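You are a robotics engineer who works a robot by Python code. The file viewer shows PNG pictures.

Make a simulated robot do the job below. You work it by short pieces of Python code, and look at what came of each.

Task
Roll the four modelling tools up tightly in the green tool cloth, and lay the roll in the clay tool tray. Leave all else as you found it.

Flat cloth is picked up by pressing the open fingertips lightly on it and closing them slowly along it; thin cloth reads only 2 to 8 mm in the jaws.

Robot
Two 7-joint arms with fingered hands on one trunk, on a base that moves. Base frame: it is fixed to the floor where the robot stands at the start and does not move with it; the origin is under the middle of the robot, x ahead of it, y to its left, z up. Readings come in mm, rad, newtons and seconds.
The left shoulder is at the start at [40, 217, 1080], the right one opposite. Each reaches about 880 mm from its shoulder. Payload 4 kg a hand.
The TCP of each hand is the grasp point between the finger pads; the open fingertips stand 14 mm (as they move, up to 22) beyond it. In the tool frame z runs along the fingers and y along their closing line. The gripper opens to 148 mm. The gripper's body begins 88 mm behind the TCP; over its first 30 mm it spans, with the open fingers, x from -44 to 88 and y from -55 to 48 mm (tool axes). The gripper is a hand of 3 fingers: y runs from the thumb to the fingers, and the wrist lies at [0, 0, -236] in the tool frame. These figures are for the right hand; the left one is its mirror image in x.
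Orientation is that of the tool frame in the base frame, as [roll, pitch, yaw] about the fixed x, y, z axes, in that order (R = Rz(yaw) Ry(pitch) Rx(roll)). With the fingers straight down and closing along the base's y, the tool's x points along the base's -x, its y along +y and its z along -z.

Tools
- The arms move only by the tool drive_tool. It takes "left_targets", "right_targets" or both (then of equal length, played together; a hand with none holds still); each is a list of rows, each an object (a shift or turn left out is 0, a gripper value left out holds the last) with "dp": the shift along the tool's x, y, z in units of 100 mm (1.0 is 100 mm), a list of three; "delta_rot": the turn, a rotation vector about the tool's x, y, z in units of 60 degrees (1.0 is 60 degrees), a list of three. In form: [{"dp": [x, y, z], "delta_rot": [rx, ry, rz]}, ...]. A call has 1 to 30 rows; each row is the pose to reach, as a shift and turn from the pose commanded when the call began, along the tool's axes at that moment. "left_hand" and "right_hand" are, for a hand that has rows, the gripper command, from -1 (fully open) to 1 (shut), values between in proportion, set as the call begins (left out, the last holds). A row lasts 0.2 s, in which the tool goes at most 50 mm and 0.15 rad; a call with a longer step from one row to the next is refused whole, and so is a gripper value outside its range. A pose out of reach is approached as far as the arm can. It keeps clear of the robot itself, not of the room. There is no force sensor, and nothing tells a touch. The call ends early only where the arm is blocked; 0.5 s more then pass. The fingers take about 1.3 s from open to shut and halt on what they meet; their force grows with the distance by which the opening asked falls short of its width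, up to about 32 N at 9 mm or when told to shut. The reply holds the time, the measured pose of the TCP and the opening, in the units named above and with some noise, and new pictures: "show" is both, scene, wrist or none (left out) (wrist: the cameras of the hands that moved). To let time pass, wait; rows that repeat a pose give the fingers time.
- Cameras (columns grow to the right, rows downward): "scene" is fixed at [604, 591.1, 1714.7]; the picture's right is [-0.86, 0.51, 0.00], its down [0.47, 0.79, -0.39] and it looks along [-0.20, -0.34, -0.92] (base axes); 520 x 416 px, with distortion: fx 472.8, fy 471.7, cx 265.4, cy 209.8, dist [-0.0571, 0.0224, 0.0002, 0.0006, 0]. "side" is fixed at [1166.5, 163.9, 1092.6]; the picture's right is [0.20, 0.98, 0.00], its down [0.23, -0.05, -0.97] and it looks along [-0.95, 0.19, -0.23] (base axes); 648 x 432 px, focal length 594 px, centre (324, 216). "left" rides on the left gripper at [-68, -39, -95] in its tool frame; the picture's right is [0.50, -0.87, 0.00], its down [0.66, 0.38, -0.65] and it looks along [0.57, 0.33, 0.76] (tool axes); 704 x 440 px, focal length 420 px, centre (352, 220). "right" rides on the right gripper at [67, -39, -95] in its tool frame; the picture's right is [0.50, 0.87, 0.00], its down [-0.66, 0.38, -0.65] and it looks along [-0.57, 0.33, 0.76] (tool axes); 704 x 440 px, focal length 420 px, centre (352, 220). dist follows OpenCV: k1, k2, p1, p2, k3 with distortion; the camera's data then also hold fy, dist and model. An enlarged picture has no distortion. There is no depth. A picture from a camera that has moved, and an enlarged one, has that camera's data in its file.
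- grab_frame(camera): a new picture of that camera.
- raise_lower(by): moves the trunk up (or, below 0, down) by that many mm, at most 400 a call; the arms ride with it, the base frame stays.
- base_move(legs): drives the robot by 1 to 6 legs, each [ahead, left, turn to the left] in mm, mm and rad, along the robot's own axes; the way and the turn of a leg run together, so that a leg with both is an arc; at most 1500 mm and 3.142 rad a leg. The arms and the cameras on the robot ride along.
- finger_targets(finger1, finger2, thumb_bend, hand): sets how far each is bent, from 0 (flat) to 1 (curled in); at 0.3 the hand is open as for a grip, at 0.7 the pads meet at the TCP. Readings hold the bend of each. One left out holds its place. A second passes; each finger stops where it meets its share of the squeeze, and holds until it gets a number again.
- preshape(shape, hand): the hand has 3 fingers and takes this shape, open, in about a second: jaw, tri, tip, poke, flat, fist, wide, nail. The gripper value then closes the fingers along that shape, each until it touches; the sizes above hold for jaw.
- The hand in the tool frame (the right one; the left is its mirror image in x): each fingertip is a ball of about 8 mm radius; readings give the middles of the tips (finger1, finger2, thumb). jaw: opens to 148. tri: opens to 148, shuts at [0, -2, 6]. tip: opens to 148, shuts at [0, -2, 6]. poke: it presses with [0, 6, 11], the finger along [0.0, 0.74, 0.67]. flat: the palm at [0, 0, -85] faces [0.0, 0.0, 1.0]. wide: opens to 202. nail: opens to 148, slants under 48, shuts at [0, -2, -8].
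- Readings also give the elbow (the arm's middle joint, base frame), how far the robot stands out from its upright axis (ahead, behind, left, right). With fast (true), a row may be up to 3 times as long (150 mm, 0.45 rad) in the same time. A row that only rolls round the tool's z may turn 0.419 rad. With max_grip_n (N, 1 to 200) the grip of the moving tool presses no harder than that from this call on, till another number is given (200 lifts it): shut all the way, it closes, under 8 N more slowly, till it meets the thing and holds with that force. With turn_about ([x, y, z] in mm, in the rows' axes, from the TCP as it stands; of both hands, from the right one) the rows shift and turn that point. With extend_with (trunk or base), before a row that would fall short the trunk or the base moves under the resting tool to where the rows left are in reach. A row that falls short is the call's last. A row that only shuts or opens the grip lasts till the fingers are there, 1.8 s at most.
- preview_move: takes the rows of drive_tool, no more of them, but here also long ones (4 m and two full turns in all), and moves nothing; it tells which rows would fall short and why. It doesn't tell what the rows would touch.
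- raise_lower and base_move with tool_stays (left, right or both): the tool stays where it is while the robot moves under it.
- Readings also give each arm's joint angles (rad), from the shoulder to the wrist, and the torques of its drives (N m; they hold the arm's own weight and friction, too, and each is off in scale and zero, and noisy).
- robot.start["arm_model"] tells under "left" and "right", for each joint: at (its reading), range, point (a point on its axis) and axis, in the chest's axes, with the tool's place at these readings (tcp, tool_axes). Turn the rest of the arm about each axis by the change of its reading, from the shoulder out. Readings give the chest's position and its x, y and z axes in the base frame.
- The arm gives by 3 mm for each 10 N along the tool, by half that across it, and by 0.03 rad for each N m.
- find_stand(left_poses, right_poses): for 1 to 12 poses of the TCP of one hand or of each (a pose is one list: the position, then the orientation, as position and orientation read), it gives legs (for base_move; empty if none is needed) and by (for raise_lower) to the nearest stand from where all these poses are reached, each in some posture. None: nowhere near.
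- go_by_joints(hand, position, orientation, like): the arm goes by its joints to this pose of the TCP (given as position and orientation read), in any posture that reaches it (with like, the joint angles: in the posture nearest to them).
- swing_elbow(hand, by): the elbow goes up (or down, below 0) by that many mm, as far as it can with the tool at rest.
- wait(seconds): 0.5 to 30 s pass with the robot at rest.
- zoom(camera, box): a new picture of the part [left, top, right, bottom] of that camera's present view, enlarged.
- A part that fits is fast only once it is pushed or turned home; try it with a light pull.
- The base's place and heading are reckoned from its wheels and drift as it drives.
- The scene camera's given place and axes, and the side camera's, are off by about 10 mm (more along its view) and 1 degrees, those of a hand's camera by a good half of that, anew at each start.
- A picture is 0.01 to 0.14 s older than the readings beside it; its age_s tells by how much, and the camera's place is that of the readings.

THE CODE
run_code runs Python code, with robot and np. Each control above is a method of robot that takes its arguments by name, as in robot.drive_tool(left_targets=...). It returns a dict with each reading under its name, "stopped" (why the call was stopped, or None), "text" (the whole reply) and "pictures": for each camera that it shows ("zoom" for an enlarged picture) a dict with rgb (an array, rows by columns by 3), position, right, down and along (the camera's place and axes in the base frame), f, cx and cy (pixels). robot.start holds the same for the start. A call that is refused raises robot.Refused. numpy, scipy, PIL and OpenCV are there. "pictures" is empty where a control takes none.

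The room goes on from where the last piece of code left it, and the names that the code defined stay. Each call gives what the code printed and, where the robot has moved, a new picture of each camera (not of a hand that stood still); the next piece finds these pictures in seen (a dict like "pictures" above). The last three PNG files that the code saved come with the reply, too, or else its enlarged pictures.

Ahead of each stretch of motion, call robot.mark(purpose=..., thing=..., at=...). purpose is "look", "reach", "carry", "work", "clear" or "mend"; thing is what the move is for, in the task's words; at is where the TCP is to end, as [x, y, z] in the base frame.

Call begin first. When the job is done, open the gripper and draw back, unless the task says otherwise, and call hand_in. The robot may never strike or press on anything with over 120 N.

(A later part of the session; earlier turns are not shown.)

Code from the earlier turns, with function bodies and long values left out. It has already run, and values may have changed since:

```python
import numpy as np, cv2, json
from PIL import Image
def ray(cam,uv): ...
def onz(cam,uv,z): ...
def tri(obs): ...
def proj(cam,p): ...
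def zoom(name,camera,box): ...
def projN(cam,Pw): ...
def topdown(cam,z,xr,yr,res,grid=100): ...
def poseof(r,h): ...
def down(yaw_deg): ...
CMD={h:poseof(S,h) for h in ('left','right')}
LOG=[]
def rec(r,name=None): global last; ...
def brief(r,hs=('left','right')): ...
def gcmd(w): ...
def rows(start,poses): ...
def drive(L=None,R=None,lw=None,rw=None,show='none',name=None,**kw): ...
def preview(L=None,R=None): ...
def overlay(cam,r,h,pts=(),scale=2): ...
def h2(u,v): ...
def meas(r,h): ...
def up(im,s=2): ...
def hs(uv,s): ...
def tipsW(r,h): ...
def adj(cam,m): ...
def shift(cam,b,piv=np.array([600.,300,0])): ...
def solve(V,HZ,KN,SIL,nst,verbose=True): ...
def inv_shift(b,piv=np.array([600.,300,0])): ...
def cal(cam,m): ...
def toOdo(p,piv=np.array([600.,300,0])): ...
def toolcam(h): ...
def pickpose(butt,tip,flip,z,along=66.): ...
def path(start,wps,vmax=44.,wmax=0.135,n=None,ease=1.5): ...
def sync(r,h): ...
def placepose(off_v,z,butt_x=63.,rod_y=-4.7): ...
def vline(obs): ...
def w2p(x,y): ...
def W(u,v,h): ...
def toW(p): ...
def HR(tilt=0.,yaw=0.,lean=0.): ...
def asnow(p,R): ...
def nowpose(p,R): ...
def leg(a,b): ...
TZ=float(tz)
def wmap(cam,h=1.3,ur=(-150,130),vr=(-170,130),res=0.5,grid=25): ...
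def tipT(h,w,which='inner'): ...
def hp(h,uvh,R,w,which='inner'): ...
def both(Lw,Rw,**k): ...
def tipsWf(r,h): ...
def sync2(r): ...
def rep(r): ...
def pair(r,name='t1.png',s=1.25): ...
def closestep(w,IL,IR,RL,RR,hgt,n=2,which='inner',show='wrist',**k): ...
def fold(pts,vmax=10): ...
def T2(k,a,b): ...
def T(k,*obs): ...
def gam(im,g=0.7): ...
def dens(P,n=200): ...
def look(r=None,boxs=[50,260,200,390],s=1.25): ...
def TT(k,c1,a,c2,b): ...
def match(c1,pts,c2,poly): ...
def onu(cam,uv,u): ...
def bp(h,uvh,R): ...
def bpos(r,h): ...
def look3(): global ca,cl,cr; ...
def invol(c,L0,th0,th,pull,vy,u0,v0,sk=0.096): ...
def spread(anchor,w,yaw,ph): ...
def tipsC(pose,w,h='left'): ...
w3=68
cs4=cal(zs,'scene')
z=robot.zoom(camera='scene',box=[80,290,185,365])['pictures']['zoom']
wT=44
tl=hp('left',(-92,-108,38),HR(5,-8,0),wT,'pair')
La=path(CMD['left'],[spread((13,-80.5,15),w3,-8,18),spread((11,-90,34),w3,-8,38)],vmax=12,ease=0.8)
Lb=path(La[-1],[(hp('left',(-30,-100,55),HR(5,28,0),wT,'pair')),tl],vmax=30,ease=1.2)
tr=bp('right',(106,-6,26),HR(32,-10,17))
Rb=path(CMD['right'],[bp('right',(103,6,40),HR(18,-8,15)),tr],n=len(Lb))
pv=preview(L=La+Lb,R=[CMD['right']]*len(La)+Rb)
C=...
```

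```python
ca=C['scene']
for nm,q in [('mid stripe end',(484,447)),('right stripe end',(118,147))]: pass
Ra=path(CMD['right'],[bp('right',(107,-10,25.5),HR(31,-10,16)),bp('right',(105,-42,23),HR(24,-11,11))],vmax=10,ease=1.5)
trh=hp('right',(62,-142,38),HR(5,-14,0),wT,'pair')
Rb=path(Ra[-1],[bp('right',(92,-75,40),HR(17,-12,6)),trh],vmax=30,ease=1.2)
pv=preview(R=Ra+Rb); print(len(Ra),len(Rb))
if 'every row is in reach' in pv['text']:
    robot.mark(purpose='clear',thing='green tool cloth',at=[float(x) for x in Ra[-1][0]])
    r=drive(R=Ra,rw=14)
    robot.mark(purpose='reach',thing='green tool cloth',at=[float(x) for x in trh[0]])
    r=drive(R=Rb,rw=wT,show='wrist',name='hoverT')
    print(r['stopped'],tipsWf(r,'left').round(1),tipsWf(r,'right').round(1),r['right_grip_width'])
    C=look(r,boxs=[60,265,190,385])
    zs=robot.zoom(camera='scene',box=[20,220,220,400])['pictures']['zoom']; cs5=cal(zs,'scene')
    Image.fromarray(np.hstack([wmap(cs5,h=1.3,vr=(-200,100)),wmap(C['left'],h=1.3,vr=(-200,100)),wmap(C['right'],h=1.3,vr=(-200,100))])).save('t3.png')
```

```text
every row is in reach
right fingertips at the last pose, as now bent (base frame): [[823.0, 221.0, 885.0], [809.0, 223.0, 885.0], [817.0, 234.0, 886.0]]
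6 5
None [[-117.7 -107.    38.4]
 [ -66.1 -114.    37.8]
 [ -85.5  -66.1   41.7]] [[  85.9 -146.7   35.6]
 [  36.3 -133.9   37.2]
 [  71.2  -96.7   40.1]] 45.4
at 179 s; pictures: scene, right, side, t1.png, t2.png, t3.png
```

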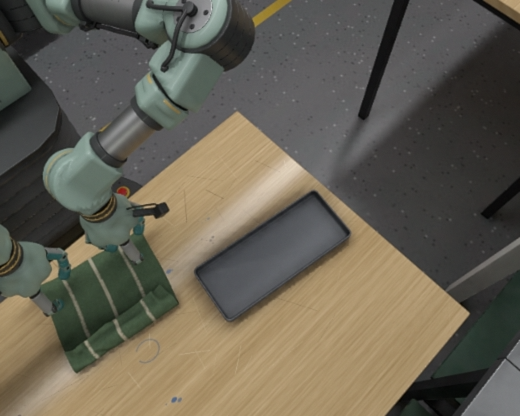

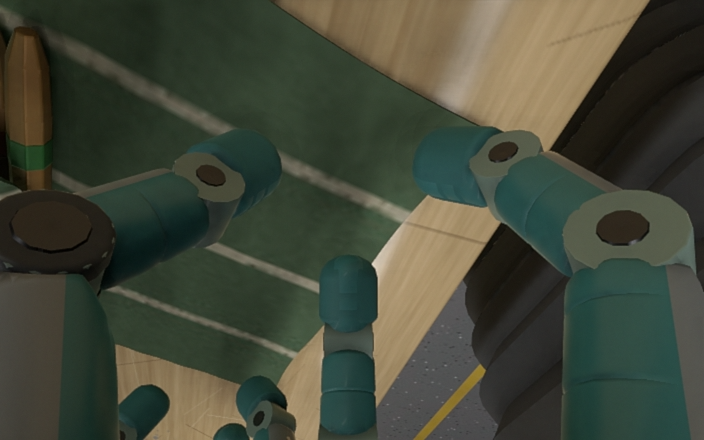

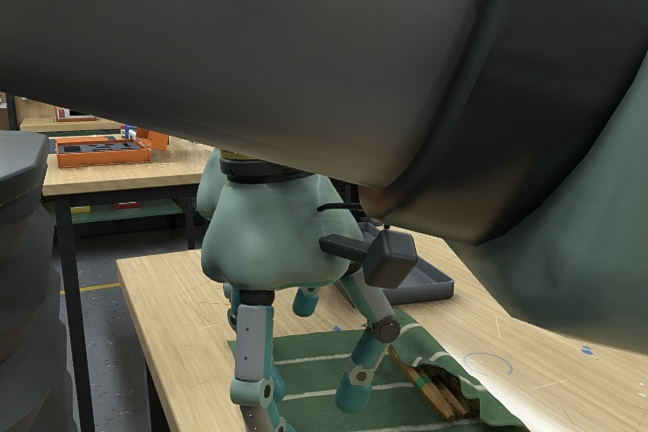

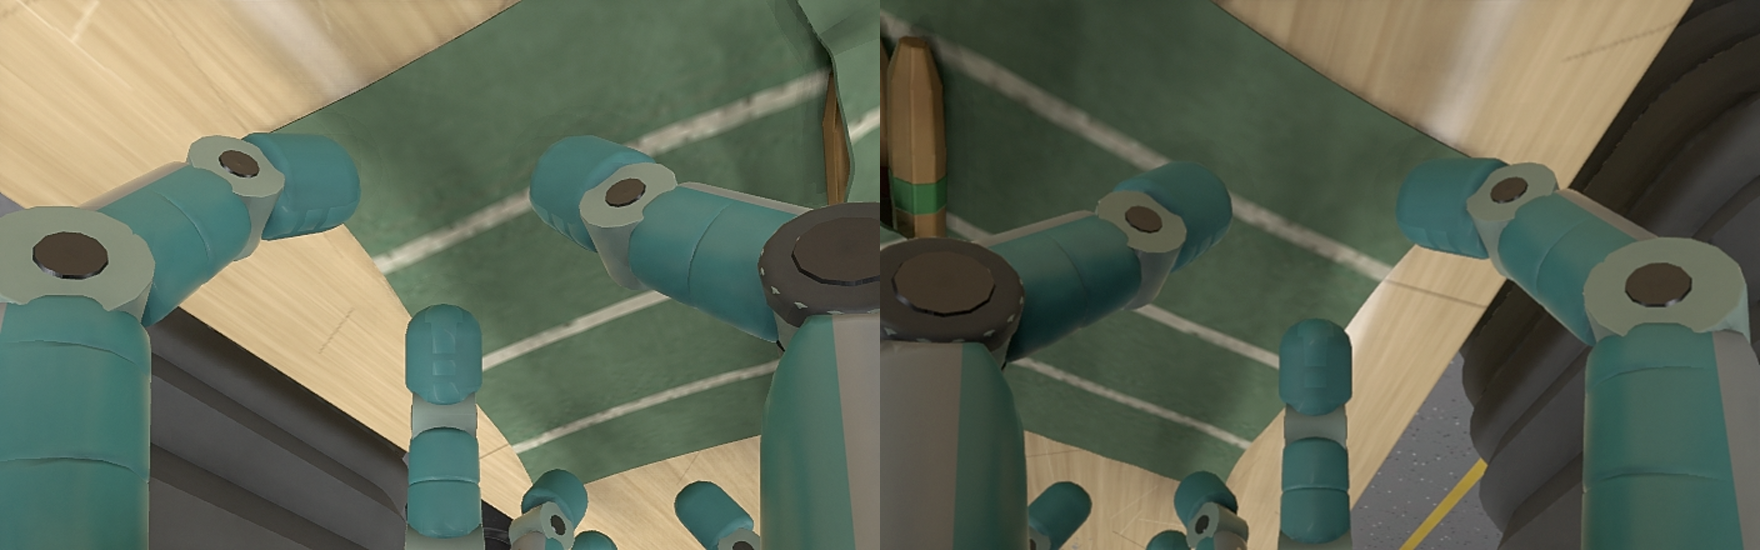

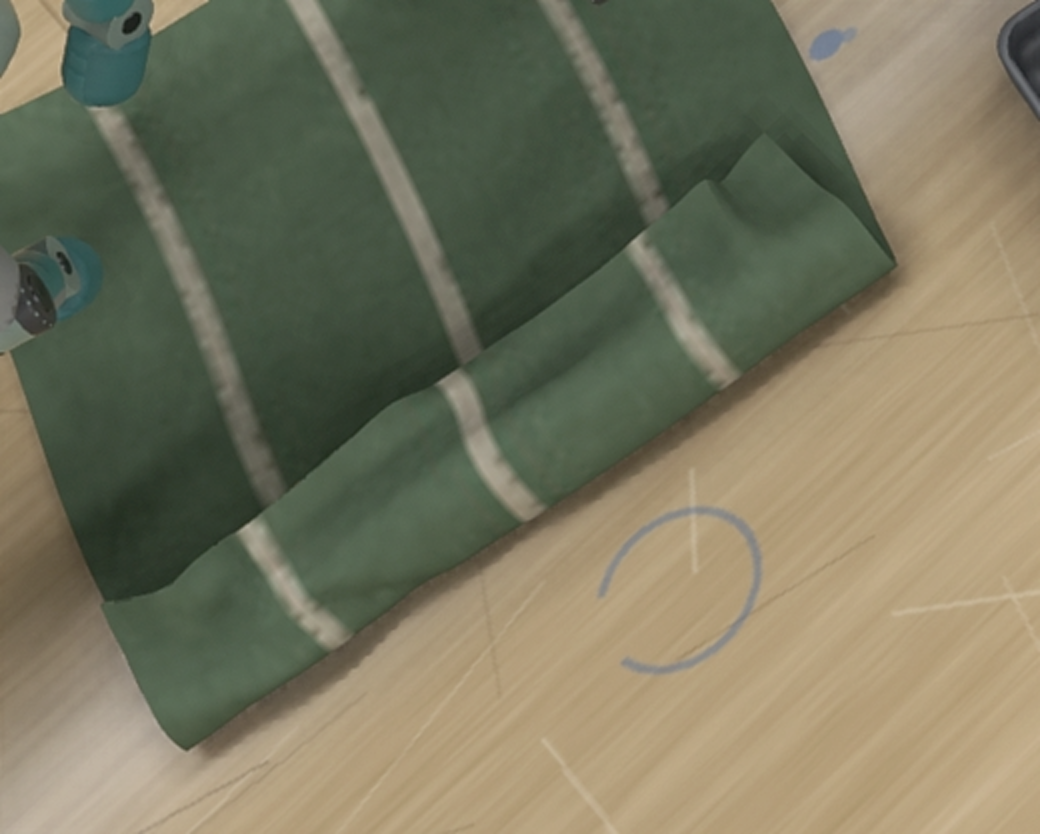

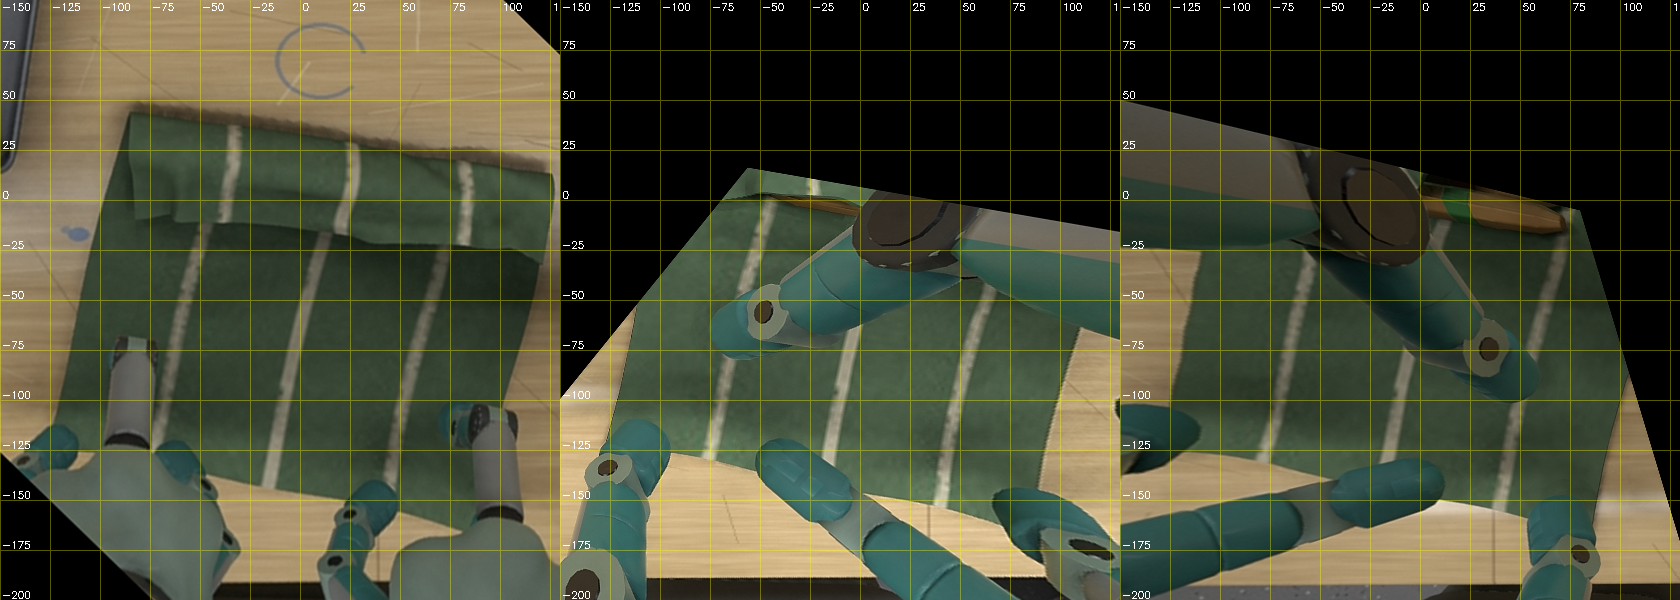

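```python
zd=robot.zoom(camera='side',box=[370,298,540,432])['pictures']['zoom']; cd=cal(zd,'side')
Image.fromarray(up(gam(zd['rgb'],.65),2)).save('t1.png')
za=robot.zoom(camera='scene',box=[65,275,185,378])['pictures']['zoom']; ca=cal(za,'scene')
Image.fromarray(up(gam(za['rgb']),2)).save('t2.png')
```

```text
at 179 s; pictures: t1.png, t2.png
```

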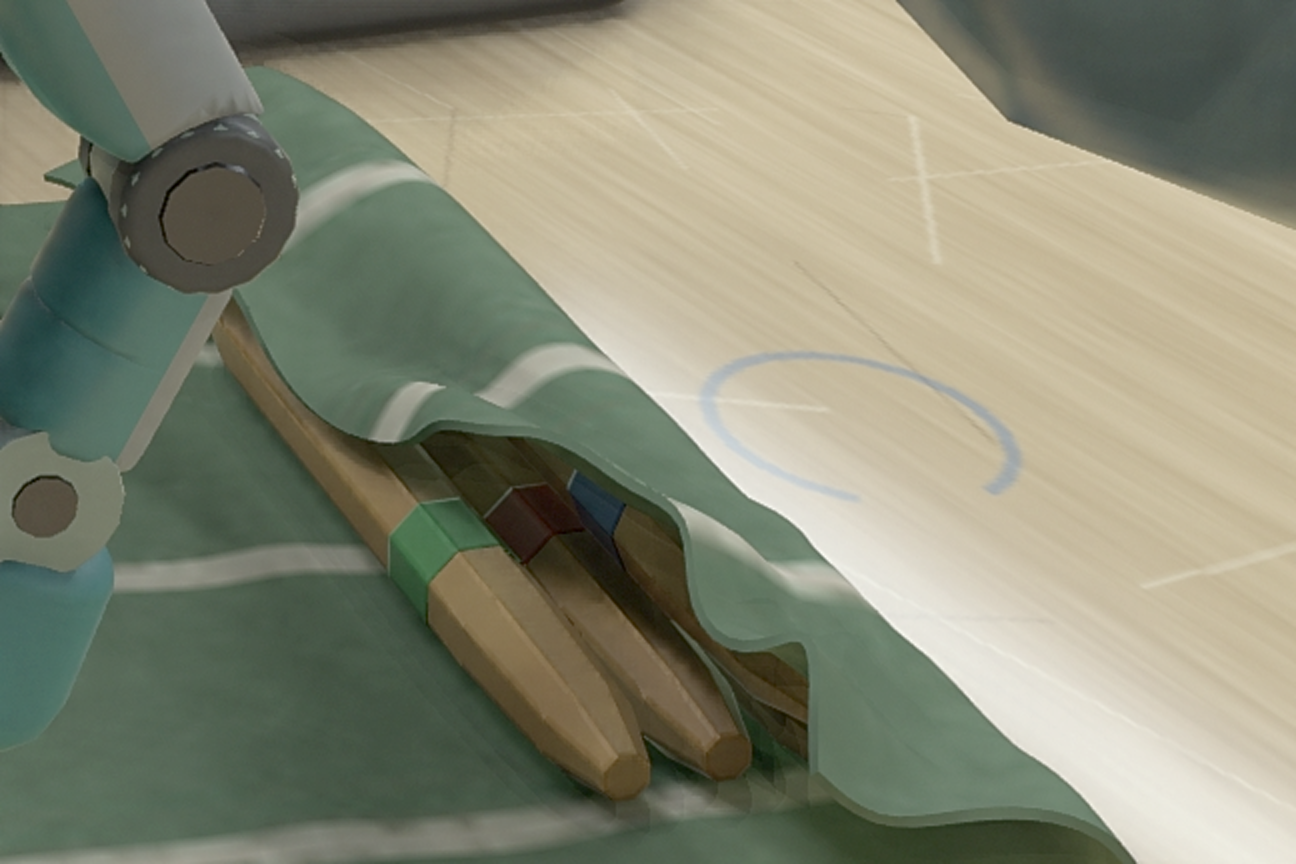

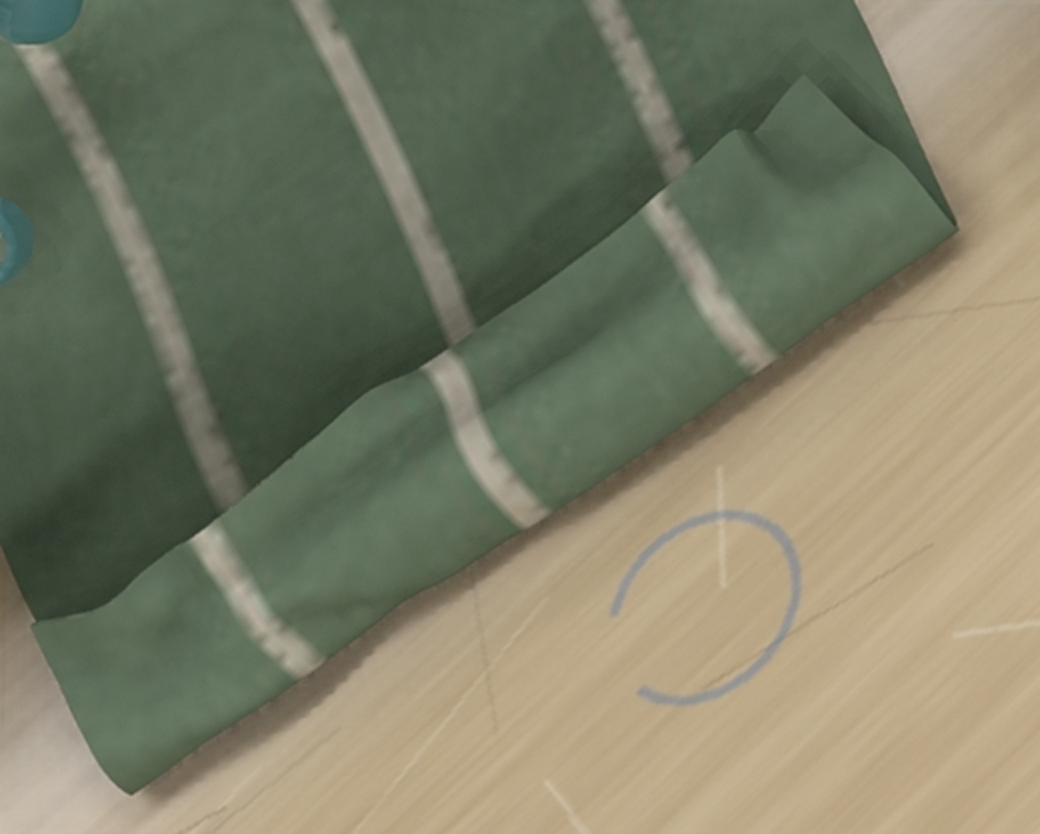

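```python
TT('mid stripe end',ca,(440,358),cd,(385,440)); TT('right stripe end',ca,(205,535),cd,(678,505)); TT('right corner',ca,(34,623),cd,(812,770)); TT('left corner',ca,(805,75),cd,(47,178))
edS=[(805,75),(755,135),(735,130),(657,198),(560,272),(440,358),(380,385),(300,450),(205,535),(140,578),(100,605),(34,623)]
match(cd,[(240,305),(275,370),(320,420),(430,428),(500,425),(570,447),(630,475),(690,590),(720,638),(760,648),(803,642)],ca,edS)
print('side edge'); match(cd,[(850,808),(900,822),(1020,810),(1090,830)],ca,[(34,623),(70,700),(100,760),(130,795)])
for nm,q,h in [('green butt',(625,775),7.5),('red butt',(727,755),7.5),('green band',(440,530),13)]: print(nm,toW(onz(cd,h2(*q),TZ+h)).round(1))
print('rear outline',[toW(onz(ca,h2(*q),TZ+8)).round(0).tolist() for q in [(957,230),(860,300),(765,365),(650,445),(540,520),(420,595),(310,672),(220,735),(133,795)]])
print('top silhouette (side) at u',[onu(cd,h2(*q),u).round(0).tolist() for q,u in [((420,170),-35),((520,275),-5),((615,368),24),((745,495),55),((840,580),82),((940,670),100)]])
print('mid stripe'); match(cd,[(420,390),(500,395),(530,365),(570,352),(610,365)],ca,[(440,358),(460,400),(480,450),(510,495),(540,520)])
```

```text
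mid stripe end [17.7 -9.6 19.2] [0.1 0.1]
right stripe end [74.8 -8.4 37.9] [0.5 0.5]
right corner [113.6 -21.1  31. ] [0.1 0.1]
left corner [-82.3  -4.7  13.5] [0.4 0.4]
(240, 305) 0.13 [-23.7  -5.8  18.5] [598. 243.]
(275, 370) 0.2 [-11.6  -7.8  15.1] [554. 277.]
(320, 420) 0.14 [ 2.4 -9.4 14.8] [501. 314.]
(430, 428) 0.03 [ 30.3 -11.4  27.1] [379. 386.]
(500, 425) 0.06 [42.4 -9.9 32.8] [331. 425.]
(570, 447) 0.05 [55.  -9.1 35.7] [281. 467.]
(630, 475) 0.08 [65.4 -8.5 37.1] [242. 502.]
(690, 590) 0.05 [ 80.1 -11.   31.1] [189. 545.]
(720, 638) 0.01 [ 87.6 -12.6  29.8] [159. 566.]
(760, 648) 0.06 [ 94.3 -12.8  32.2] [128. 586.]
(803, 642) 0.0 [100.9 -12.7  36.4] [ 96. 606.]
side edge
(850, 808) 0.04 [115.4 -17.8  27.1] [ 43. 642.]
(900, 822) 0.03 [116.9 -12.8  25.1] [ 54. 665.]
(1020, 810) 0.03 [119.5   0.1  24.5] [ 79. 719.]
(1090, 830) 0.02 [121.6   7.4  21.5] [ 96. 753.]
green butt [ 75.6 -15.1   7.5]
red butt [77.1 -2.5  7.5]
green band [29.8 -9.3 13. ]
rear outline [[-85.0, 46.0, 8.0], [-58.0, 43.0, 8.0], [-33.0, 39.0, 8.0], [-3.0, 35.0, 8.0], [25.0, 31.0, 8.0], [54.0, 25.0, 8.0], [81.0, 22.0, 8.0], [103.0, 19.0, 8.0], [124.0, 16.0, 8.0]]
top silhouette (side) at u [[-35.0, 29.0, 27.0], [-5.0, 25.0, 25.0], [24.0, 20.0, 25.0], [55.0, 16.0, 24.0], [82.0, 8.0, 29.0], [100.0, 6.0, 28.0]]
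mid stripe
(420, 390) 0.01 [17.8 -4.7 24.9] [446. 370.]
(500, 395) 0.04 [20.5  5.2 23.3] [465. 412.]
(530, 365) 0.05 [21.   9.2 26.7] [470. 424.]
(570, 352) 0.04 [22.2 14.2 28. ] [477. 444.]
(610, 365) 0.05 [23.3 19.4 25.7] [491. 466.]
at 179 s; pictures: none, as the robot has not moved
```

```python
Rs=HR(0,-12,0)
Rw=[hp('right',(40,-28,50),Rs,wT,'thumb'),hp('right',(32,-6,42),Rs,wT,'thumb'),hp('right',(37,-6,29.5),Rs,wT,'thumb')+(9,),hp('right',(75,-11,28.5),Rs,wT,'thumb')+(14,),hp('right',(110,-16.5,22),Rs,wT,'thumb')+(14,),hp('right',(118,-38,22),Rs,wT,'thumb')+(16,),hp('right',(62,-142,30),HR(5,-14,0),wT,'pair')]
Ra=path(CMD['right'],Rw,vmax=32,ease=1.2)
for P in Ra: print(tipsC(P,wT,'right')[2],end=' ')
pv=preview(R=Ra); print(len(Ra))
if 'every row is in reach' in pv['text']:
    robot.mark(purpose='work',thing='green tool cloth',at=[float(x) for x in Rw[5][0]])
    r=drive(R=Ra,show='wrist',name='iron1')
    print(r['stopped'],tipsWf(r,'right').round(1))
    zd=robot.zoom(camera='side',box=[370,298,540,432])['pictures']['zoom']; cd=cal(zd,'side')
    Image.fromarray(up(gam(zd['rgb'],.65),2)).save('t1.png')
    za=robot.zoom(camera='scene',box=[65,275,185,378])['pictures']['zoom']; ca=cal(za,'scene')
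    Image.fromarray(up(gam(za['rgb']),2)).save('t2.png')
```

```text
[67.3, -87.8, 45.6] [54.4, -61.1, 50.1] [42.1, -33.1, 50.2] [32.0, -6.2, 42.5] [34.1, -5.8, 33.9] [41.9, -6.4, 29.2] [55.1, -8.1, 28.9] [68.4, -10.0, 28.7] [81.5, -11.9, 27.8] [94.5, -13.8, 24.9] [107.3, -16.0, 22.2] [116.7, -26.2, 22.0] [116.6, -44.6, 22.4] [104.9, -72.2, 26.3] [83.7, -92.2, 31.7] [72.9, -98.5, 33.8] every row is in reach
right fingertips at the last pose, as now bent (base frame): [[842.0, 212.0, 878.0], [790.0, 213.0, 879.0], [818.0, 257.0, 882.0]]
16
None [[  86.1 -146.2   28.6]
 [  36.5 -133.6   30. ]
 [  71.2  -96.3   33.2]]
at 183 s; pictures: scene, right, side, t1.png, t2.png
```

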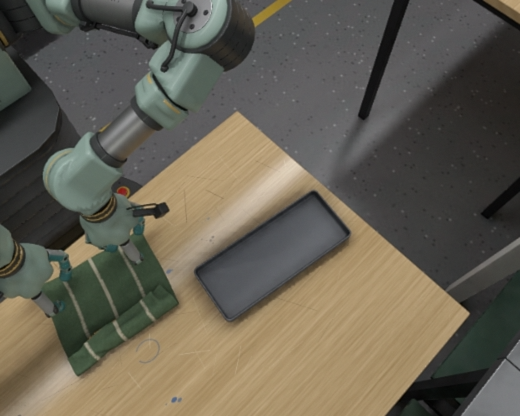

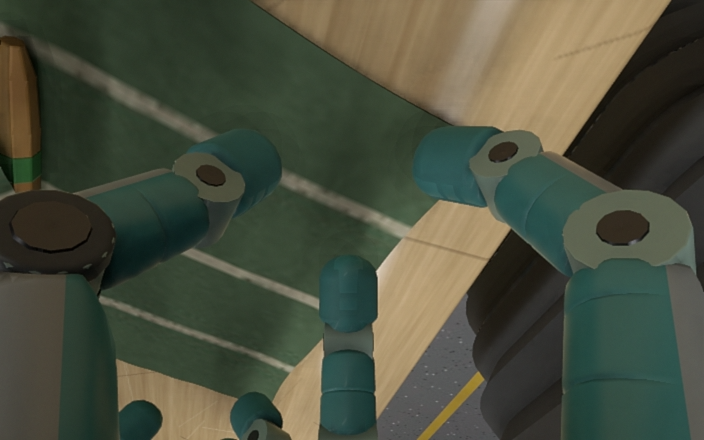

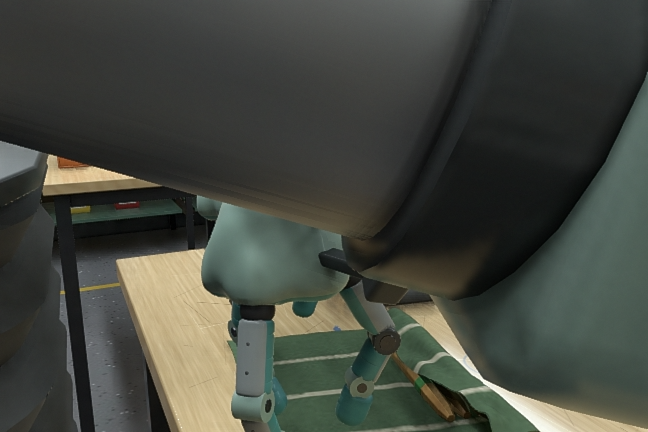

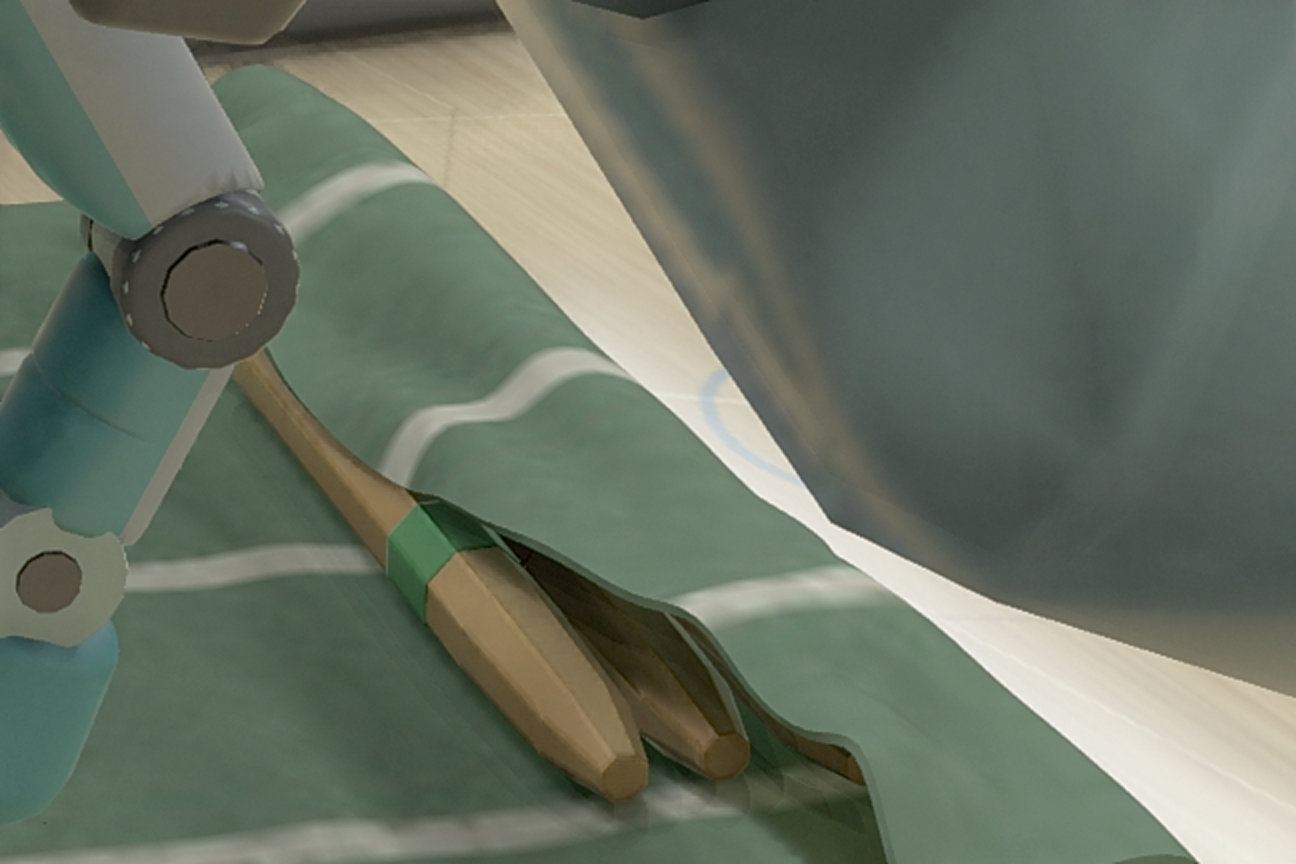

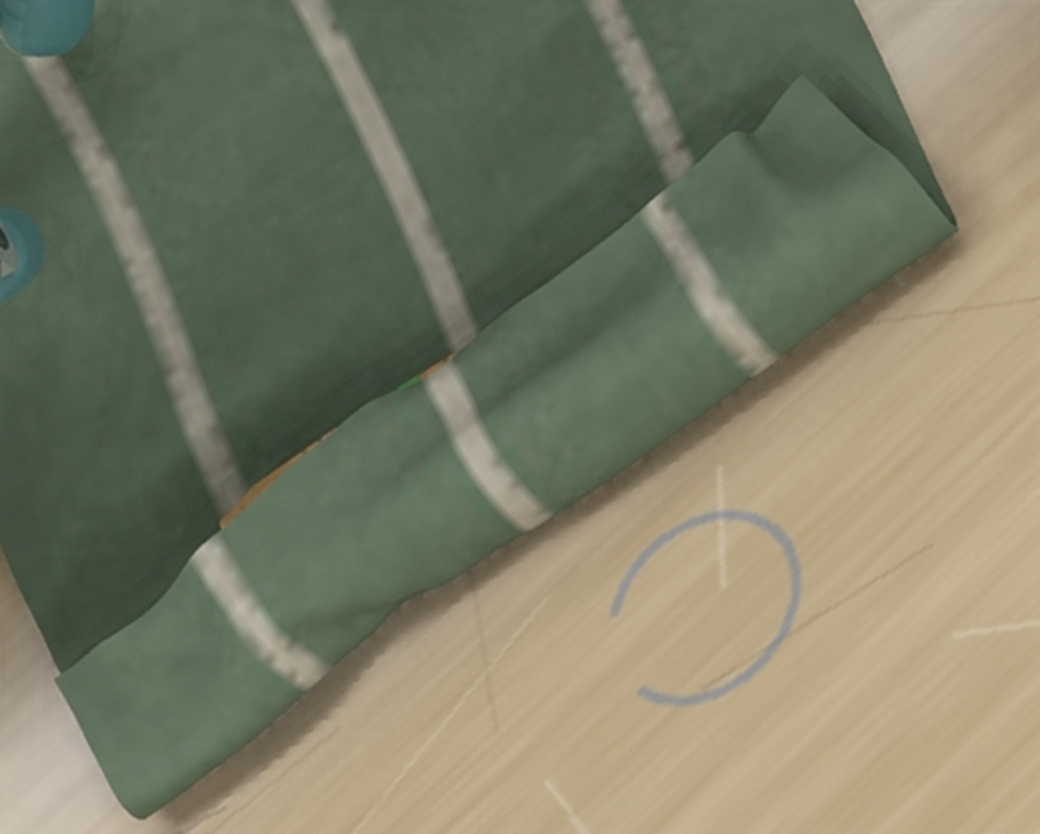

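```python
TT('mid stripe end',ca,(440,368),cd,(395,482)); TT('right stripe end',ca,(208,542),cd,(675,610))
edS=[(657,198),(560,275),(440,368),(370,400),(300,458),(208,542),(175,580),(140,620),(57,678)]
match(cd,[(480,520),(570,562),(740,685),(800,735),(855,745)],ca,edS)
print('rear outline',[toW(onz(ca,h2(*q),TZ+8)).round(0).tolist() for q in [(957,230),(765,365),(540,523),(420,595),(315,682),(220,765),(143,818)]])
fl=robot.grab_frame(camera='left'); cl=cal(fl['pictures']['left'],'left'); cr=cal(r['pictures']['right'],'right')
zd2=robot.zoom(camera='side',box=[200,310,420,432])['pictures']['zoom']
zs=robot.zoom(camera='scene',box=[20,220,220,400])['pictures']['zoom']; cs5=cal(zs,'scene')
Image.fromarray(np.hstack([wmap(cl,h=1.3,ur=(-150,0),vr=(-180,-60),res=0.25,grid=10),wmap(cr,h=1.3,ur=(-30,120),vr=(-180,-60),res=0.25,grid=10)])).save('t3.png')
Image.fromarray(np.hstack([wmap(cs4,h=1.3,ur=(-150,0),vr=(-180,-60),res=0.25,grid=10),wmap(cal(LOG[-4][1]['pictures']['left'],'left'),h=1.3,ur=(-30,120),vr=(-180,-60),res=0.25,grid=10)])).save('t2.png')
```

```text
mid stripe end [19.6 -9.4 14.5] [0.2 0.2]
right stripe end [ 77.3 -10.4  27.1] [0.2 0.2]
(480, 520) 0.05 [ 42.8 -12.5  21.4] [339. 426.]
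(570, 562) 0.09 [ 59.5 -11.7  24.3] [275. 481.]
(740, 685) 0.03 [87.7 -9.8 23.6] [176. 579.]
(800, 735) 0.05 [96.7 -8.9 22.4] [146. 613.]
(855, 745) 0.11 [104.4  -8.3  25.4] [114. 638.]
rear outline [[-85.0, 46.0, 8.0], [-33.0, 39.0, 8.0], [25.0, 32.0, 8.0], [54.0, 25.0, 8.0], [81.0, 24.0, 8.0], [107.0, 24.0, 8.0], [125.0, 21.0, 8.0]]
at 183 s; pictures: t3.png, t2.png
```

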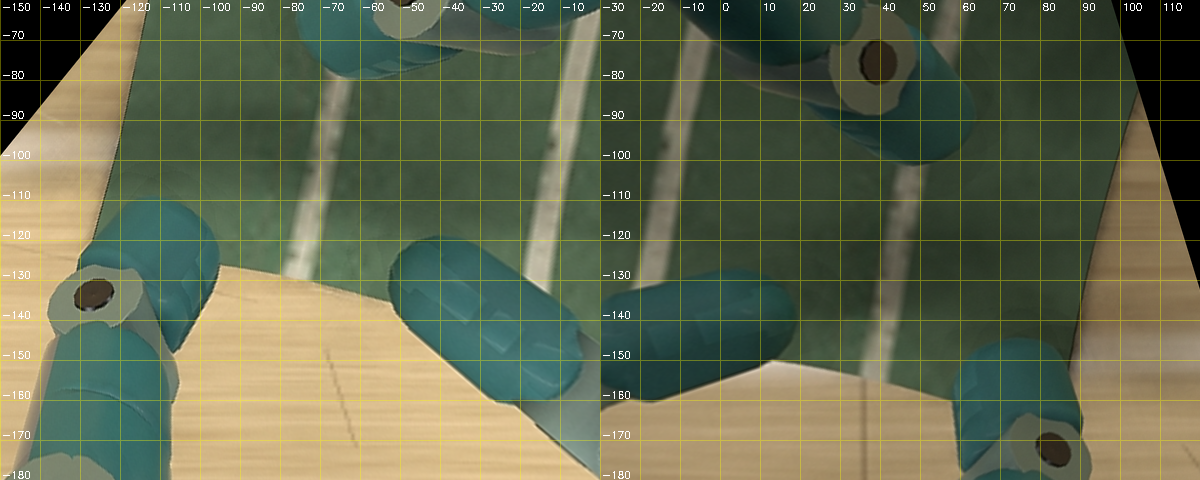

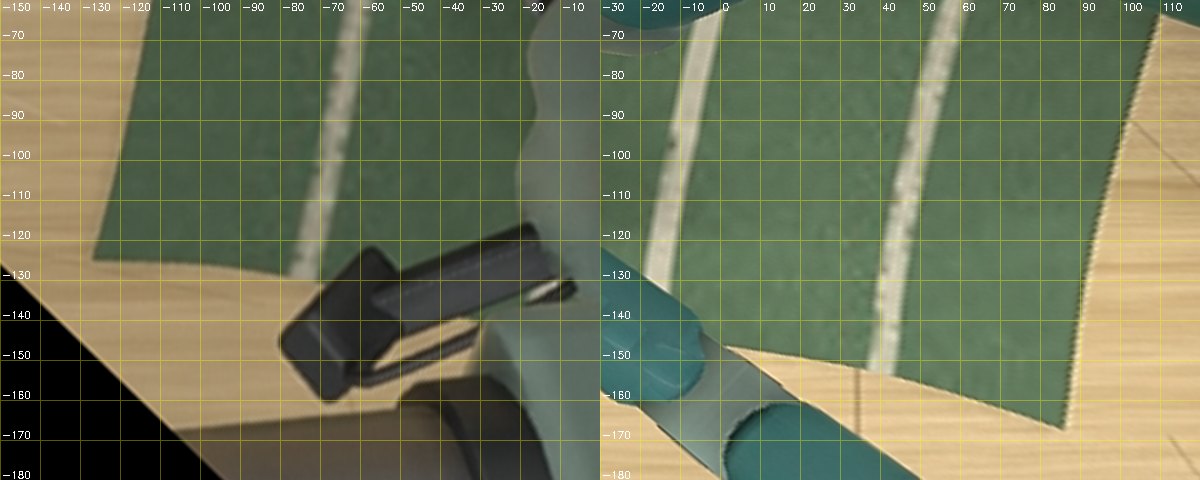

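```python
RLp=HR(5,-7,0); RRp=HR(5,-13,-1.0)
IL=(-66.2,-115.5); IR=(30.2,-141.0)
Lw=[hp('left',(*IL,14),RLp,wT,'inner'),hp('left',(*IL,8.4),RLp,wT,'inner')+(3,)]
Rw=[hp('right',(*IR,14),RRp,wT,'inner'),hp('right',(*IR,8.6),RRp,wT,'inner')+(3,)]
mv=both(Lw,Rw,vmax=12,ease=1.0)
ws=[33,22,11,2,0,0,0,0]
Lc=[hp('left',(*IL,8.4),RLp,w,'inner') for w in ws]; Rc=[hp('right',(*IR,8.6),RRp,w,'inner') for w in ws]
print(tipsC(Lw[-1][:2],wT),tipsC(Rw[-1][:2],wT,'right'),toW(Lc[-1][0]),toW(Rc[-1][0]))
pv=preview(L=mv['L']+Lc,R=mv['R']+Rc)
```

```text
[[-66.2, -115.5, 8.4], [-117.8, -109.2, 9.0], [-86.5, -67.9, 12.6]] [[30.2, -141.0, 8.6], [80.8, -152.6, 8.5], [65.6, -103.1, 12.5]] [ -72.6 -111.2   14.8] [  37.7 -139.2   14.9]
every row is in reach
left fingertips at the last pose, as now bent (base frame): [[653.0, 195.0, 857.0], [705.0, 200.0, 856.0], [675.0, 242.0, 860.0]]
right fingertips at the last pose, as now bent (base frame): [[818.0, 195.0, 856.0], [766.0, 196.0, 856.0], [792.0, 241.0, 860.0]]
at 183 s; pictures: scene, side
```

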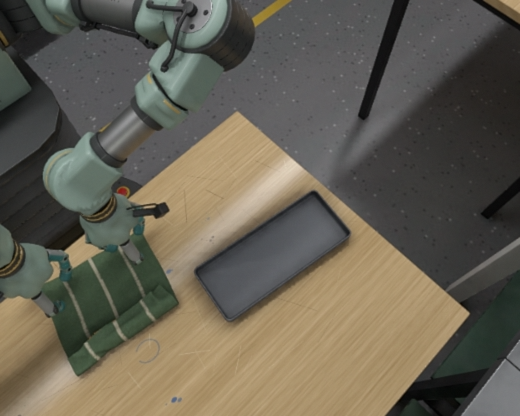

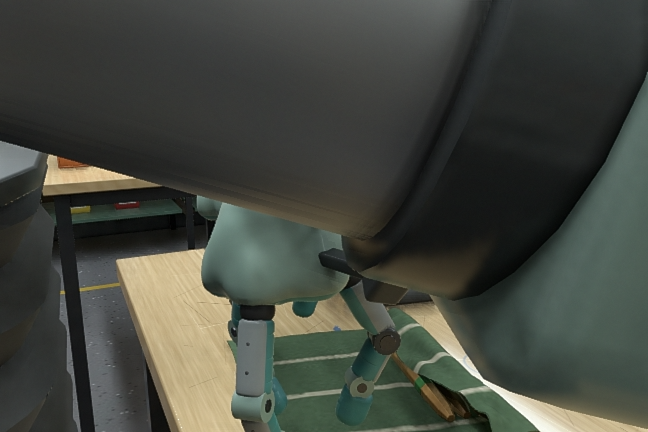

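```python
robot.mark(purpose='reach',thing='green tool cloth',at=[float(x) for x in Lw[-1][0]])
r=drive(**mv,show='wrist',name='pressT')
rep(r); pair(r)
```

```text
left tcp [ -90.  -101.3   16.8] cmd [-90.2 -98.   16. ] w 45.3 tipsW [[-117.7, -112.8, 10.0], [-66.3, -118.0, 10.5], [-86.0, -71.4, 13.3]] 
    tips [[-25.9, 15.4, 5.8], [25.7, 14.0, 4.9], [0.2, -29.8, 5.9]] tau [13.42, -0.37, 3.25, 0.36, -0.19, 0.04, -0.09]
right tcp [  58.7 -131.4   17.4] cmd [  58.8 -132.8   15.8] w 45.4 tipsW [[81.0, -150.5, 9.8], [30.6, -139.2, 10.7], [64.8, -101.4, 14.2]] 
    tips [[26.1, 14.1, 6.3], [-25.6, 14.5, 5.6], [-0.9, -30.2, 5.9]] tau [14.62, -0.4, 4.36, 1.1, -0.09, -0.02, 0.09]
at 184 s; pictures: scene, right, left, side, t1.png
```

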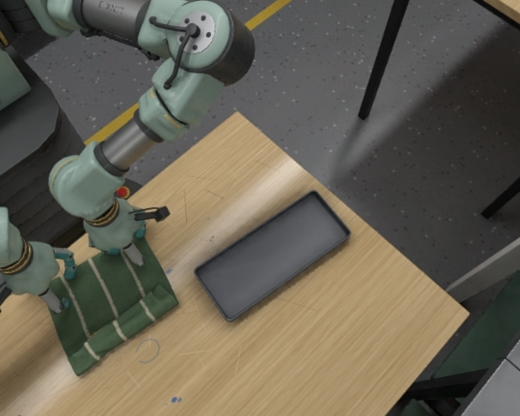

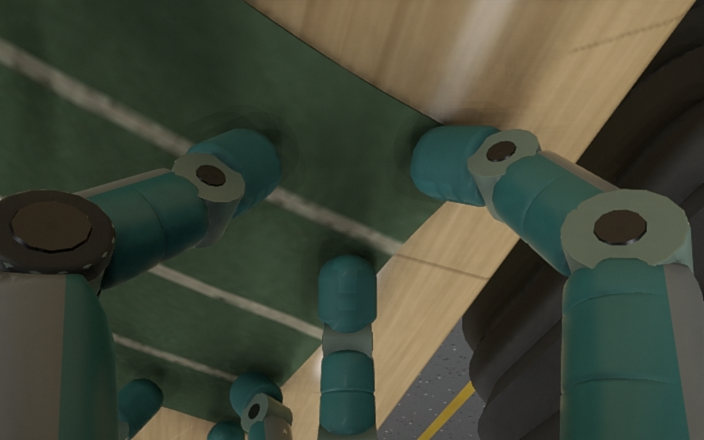

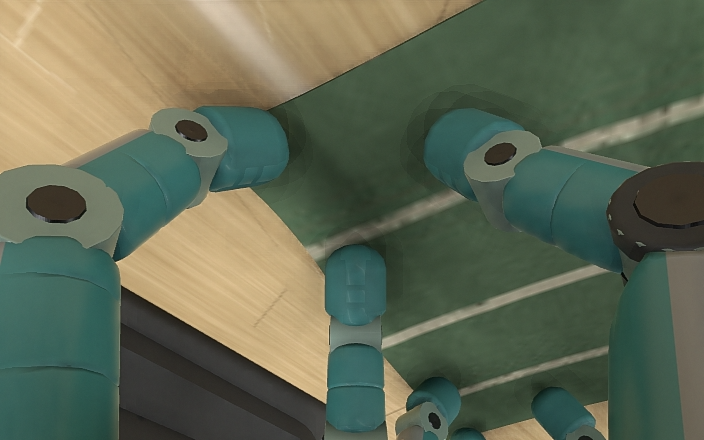

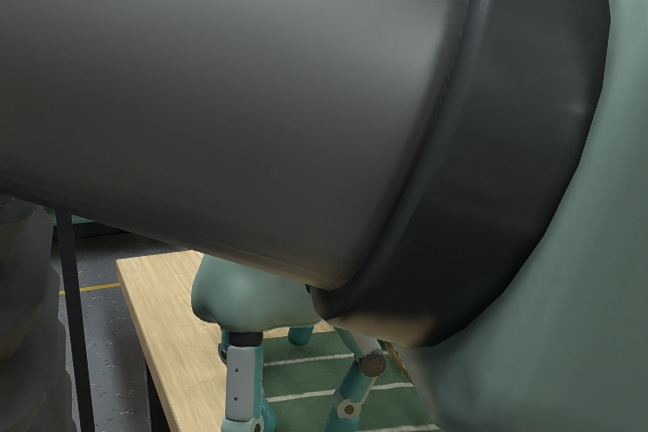

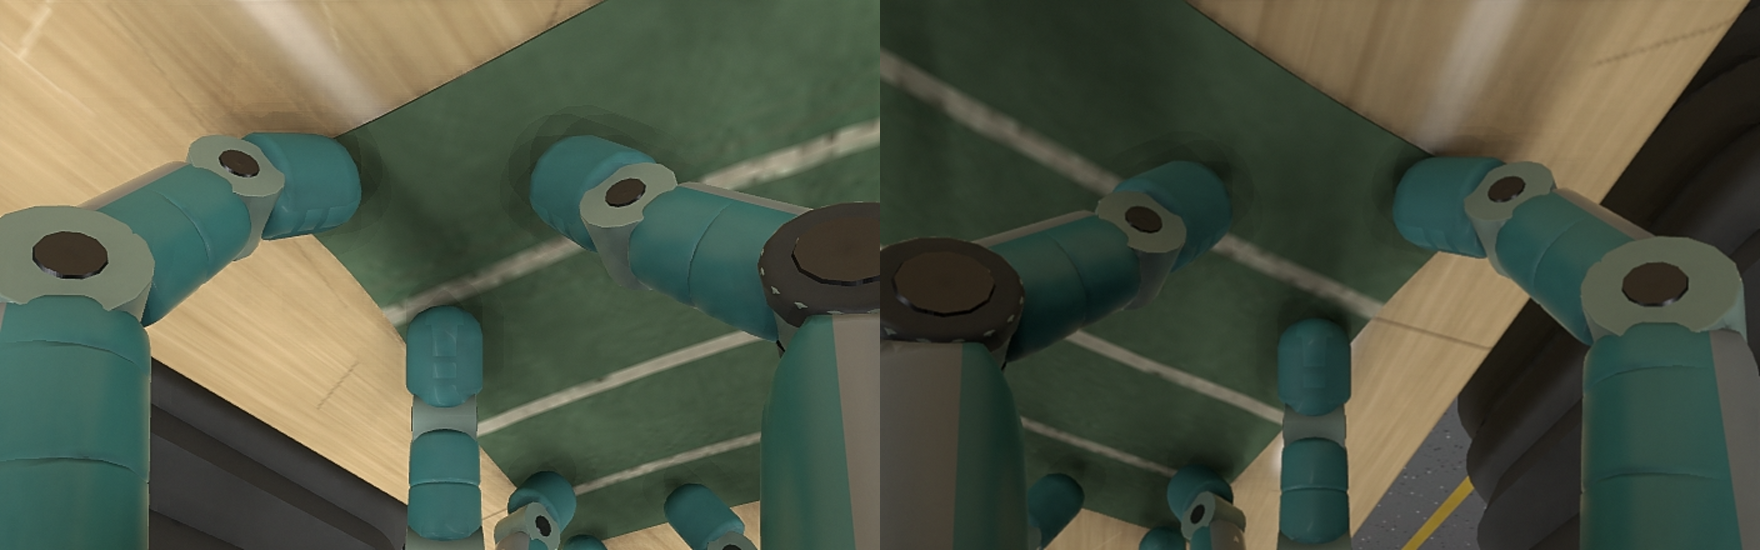

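```python
Lc=[hp('left',(*IL,7.9),RLp,w,'inner') for w in ws]; Rc=[hp('right',(*IR,8.3),RRp,w,'inner') for w in ws]
r=drive(L=Lc,R=Rc,lw=0,rw=0,max_grip_n=4,show='wrist',name='closeT')
print(r['time_s']); rep(r); pair(r)
za=robot.zoom(camera='scene',box=[20,220,200,380])['pictures']['zoom']; Image.fromarray(up(gam(za['rgb']),2)).save('t2.png')
```

```text
186.4
left tcp [ -72.3 -112.    17.1] cmd [ -72.6 -111.2   14.3] w 0.1 tipsW [[-83.9, -114.9, 10.8], [-66.1, -116.2, 9.8], [-71.8, -104.3, 10.6]] 
    tips [[-11.1, 4.8, 6.1], [6.7, 4.0, 7.0], [-0.4, -7.2, 7.2]] tau [13.33, 0.05, 2.61, 0.24, -0.28, 0.31, 0.01]
right tcp [  36.5 -138.8   17.3] cmd [  37.7 -139.2   14.6] w 0.2 tipsW [[46.6, -147.2, 10.6], [29.3, -139.7, 10.1], [38.9, -132.0, 11.2]] 
    tips [[11.8, 6.4, 6.1], [-6.8, 3.1, 7.0], [0.9, -6.6, 6.7]] tau [12.72, 0.67, 3.68, 1.12, 0.06, 0.02, 0.07]
at 187 s; pictures: scene, right, left, side, t1.png, t2.png
```

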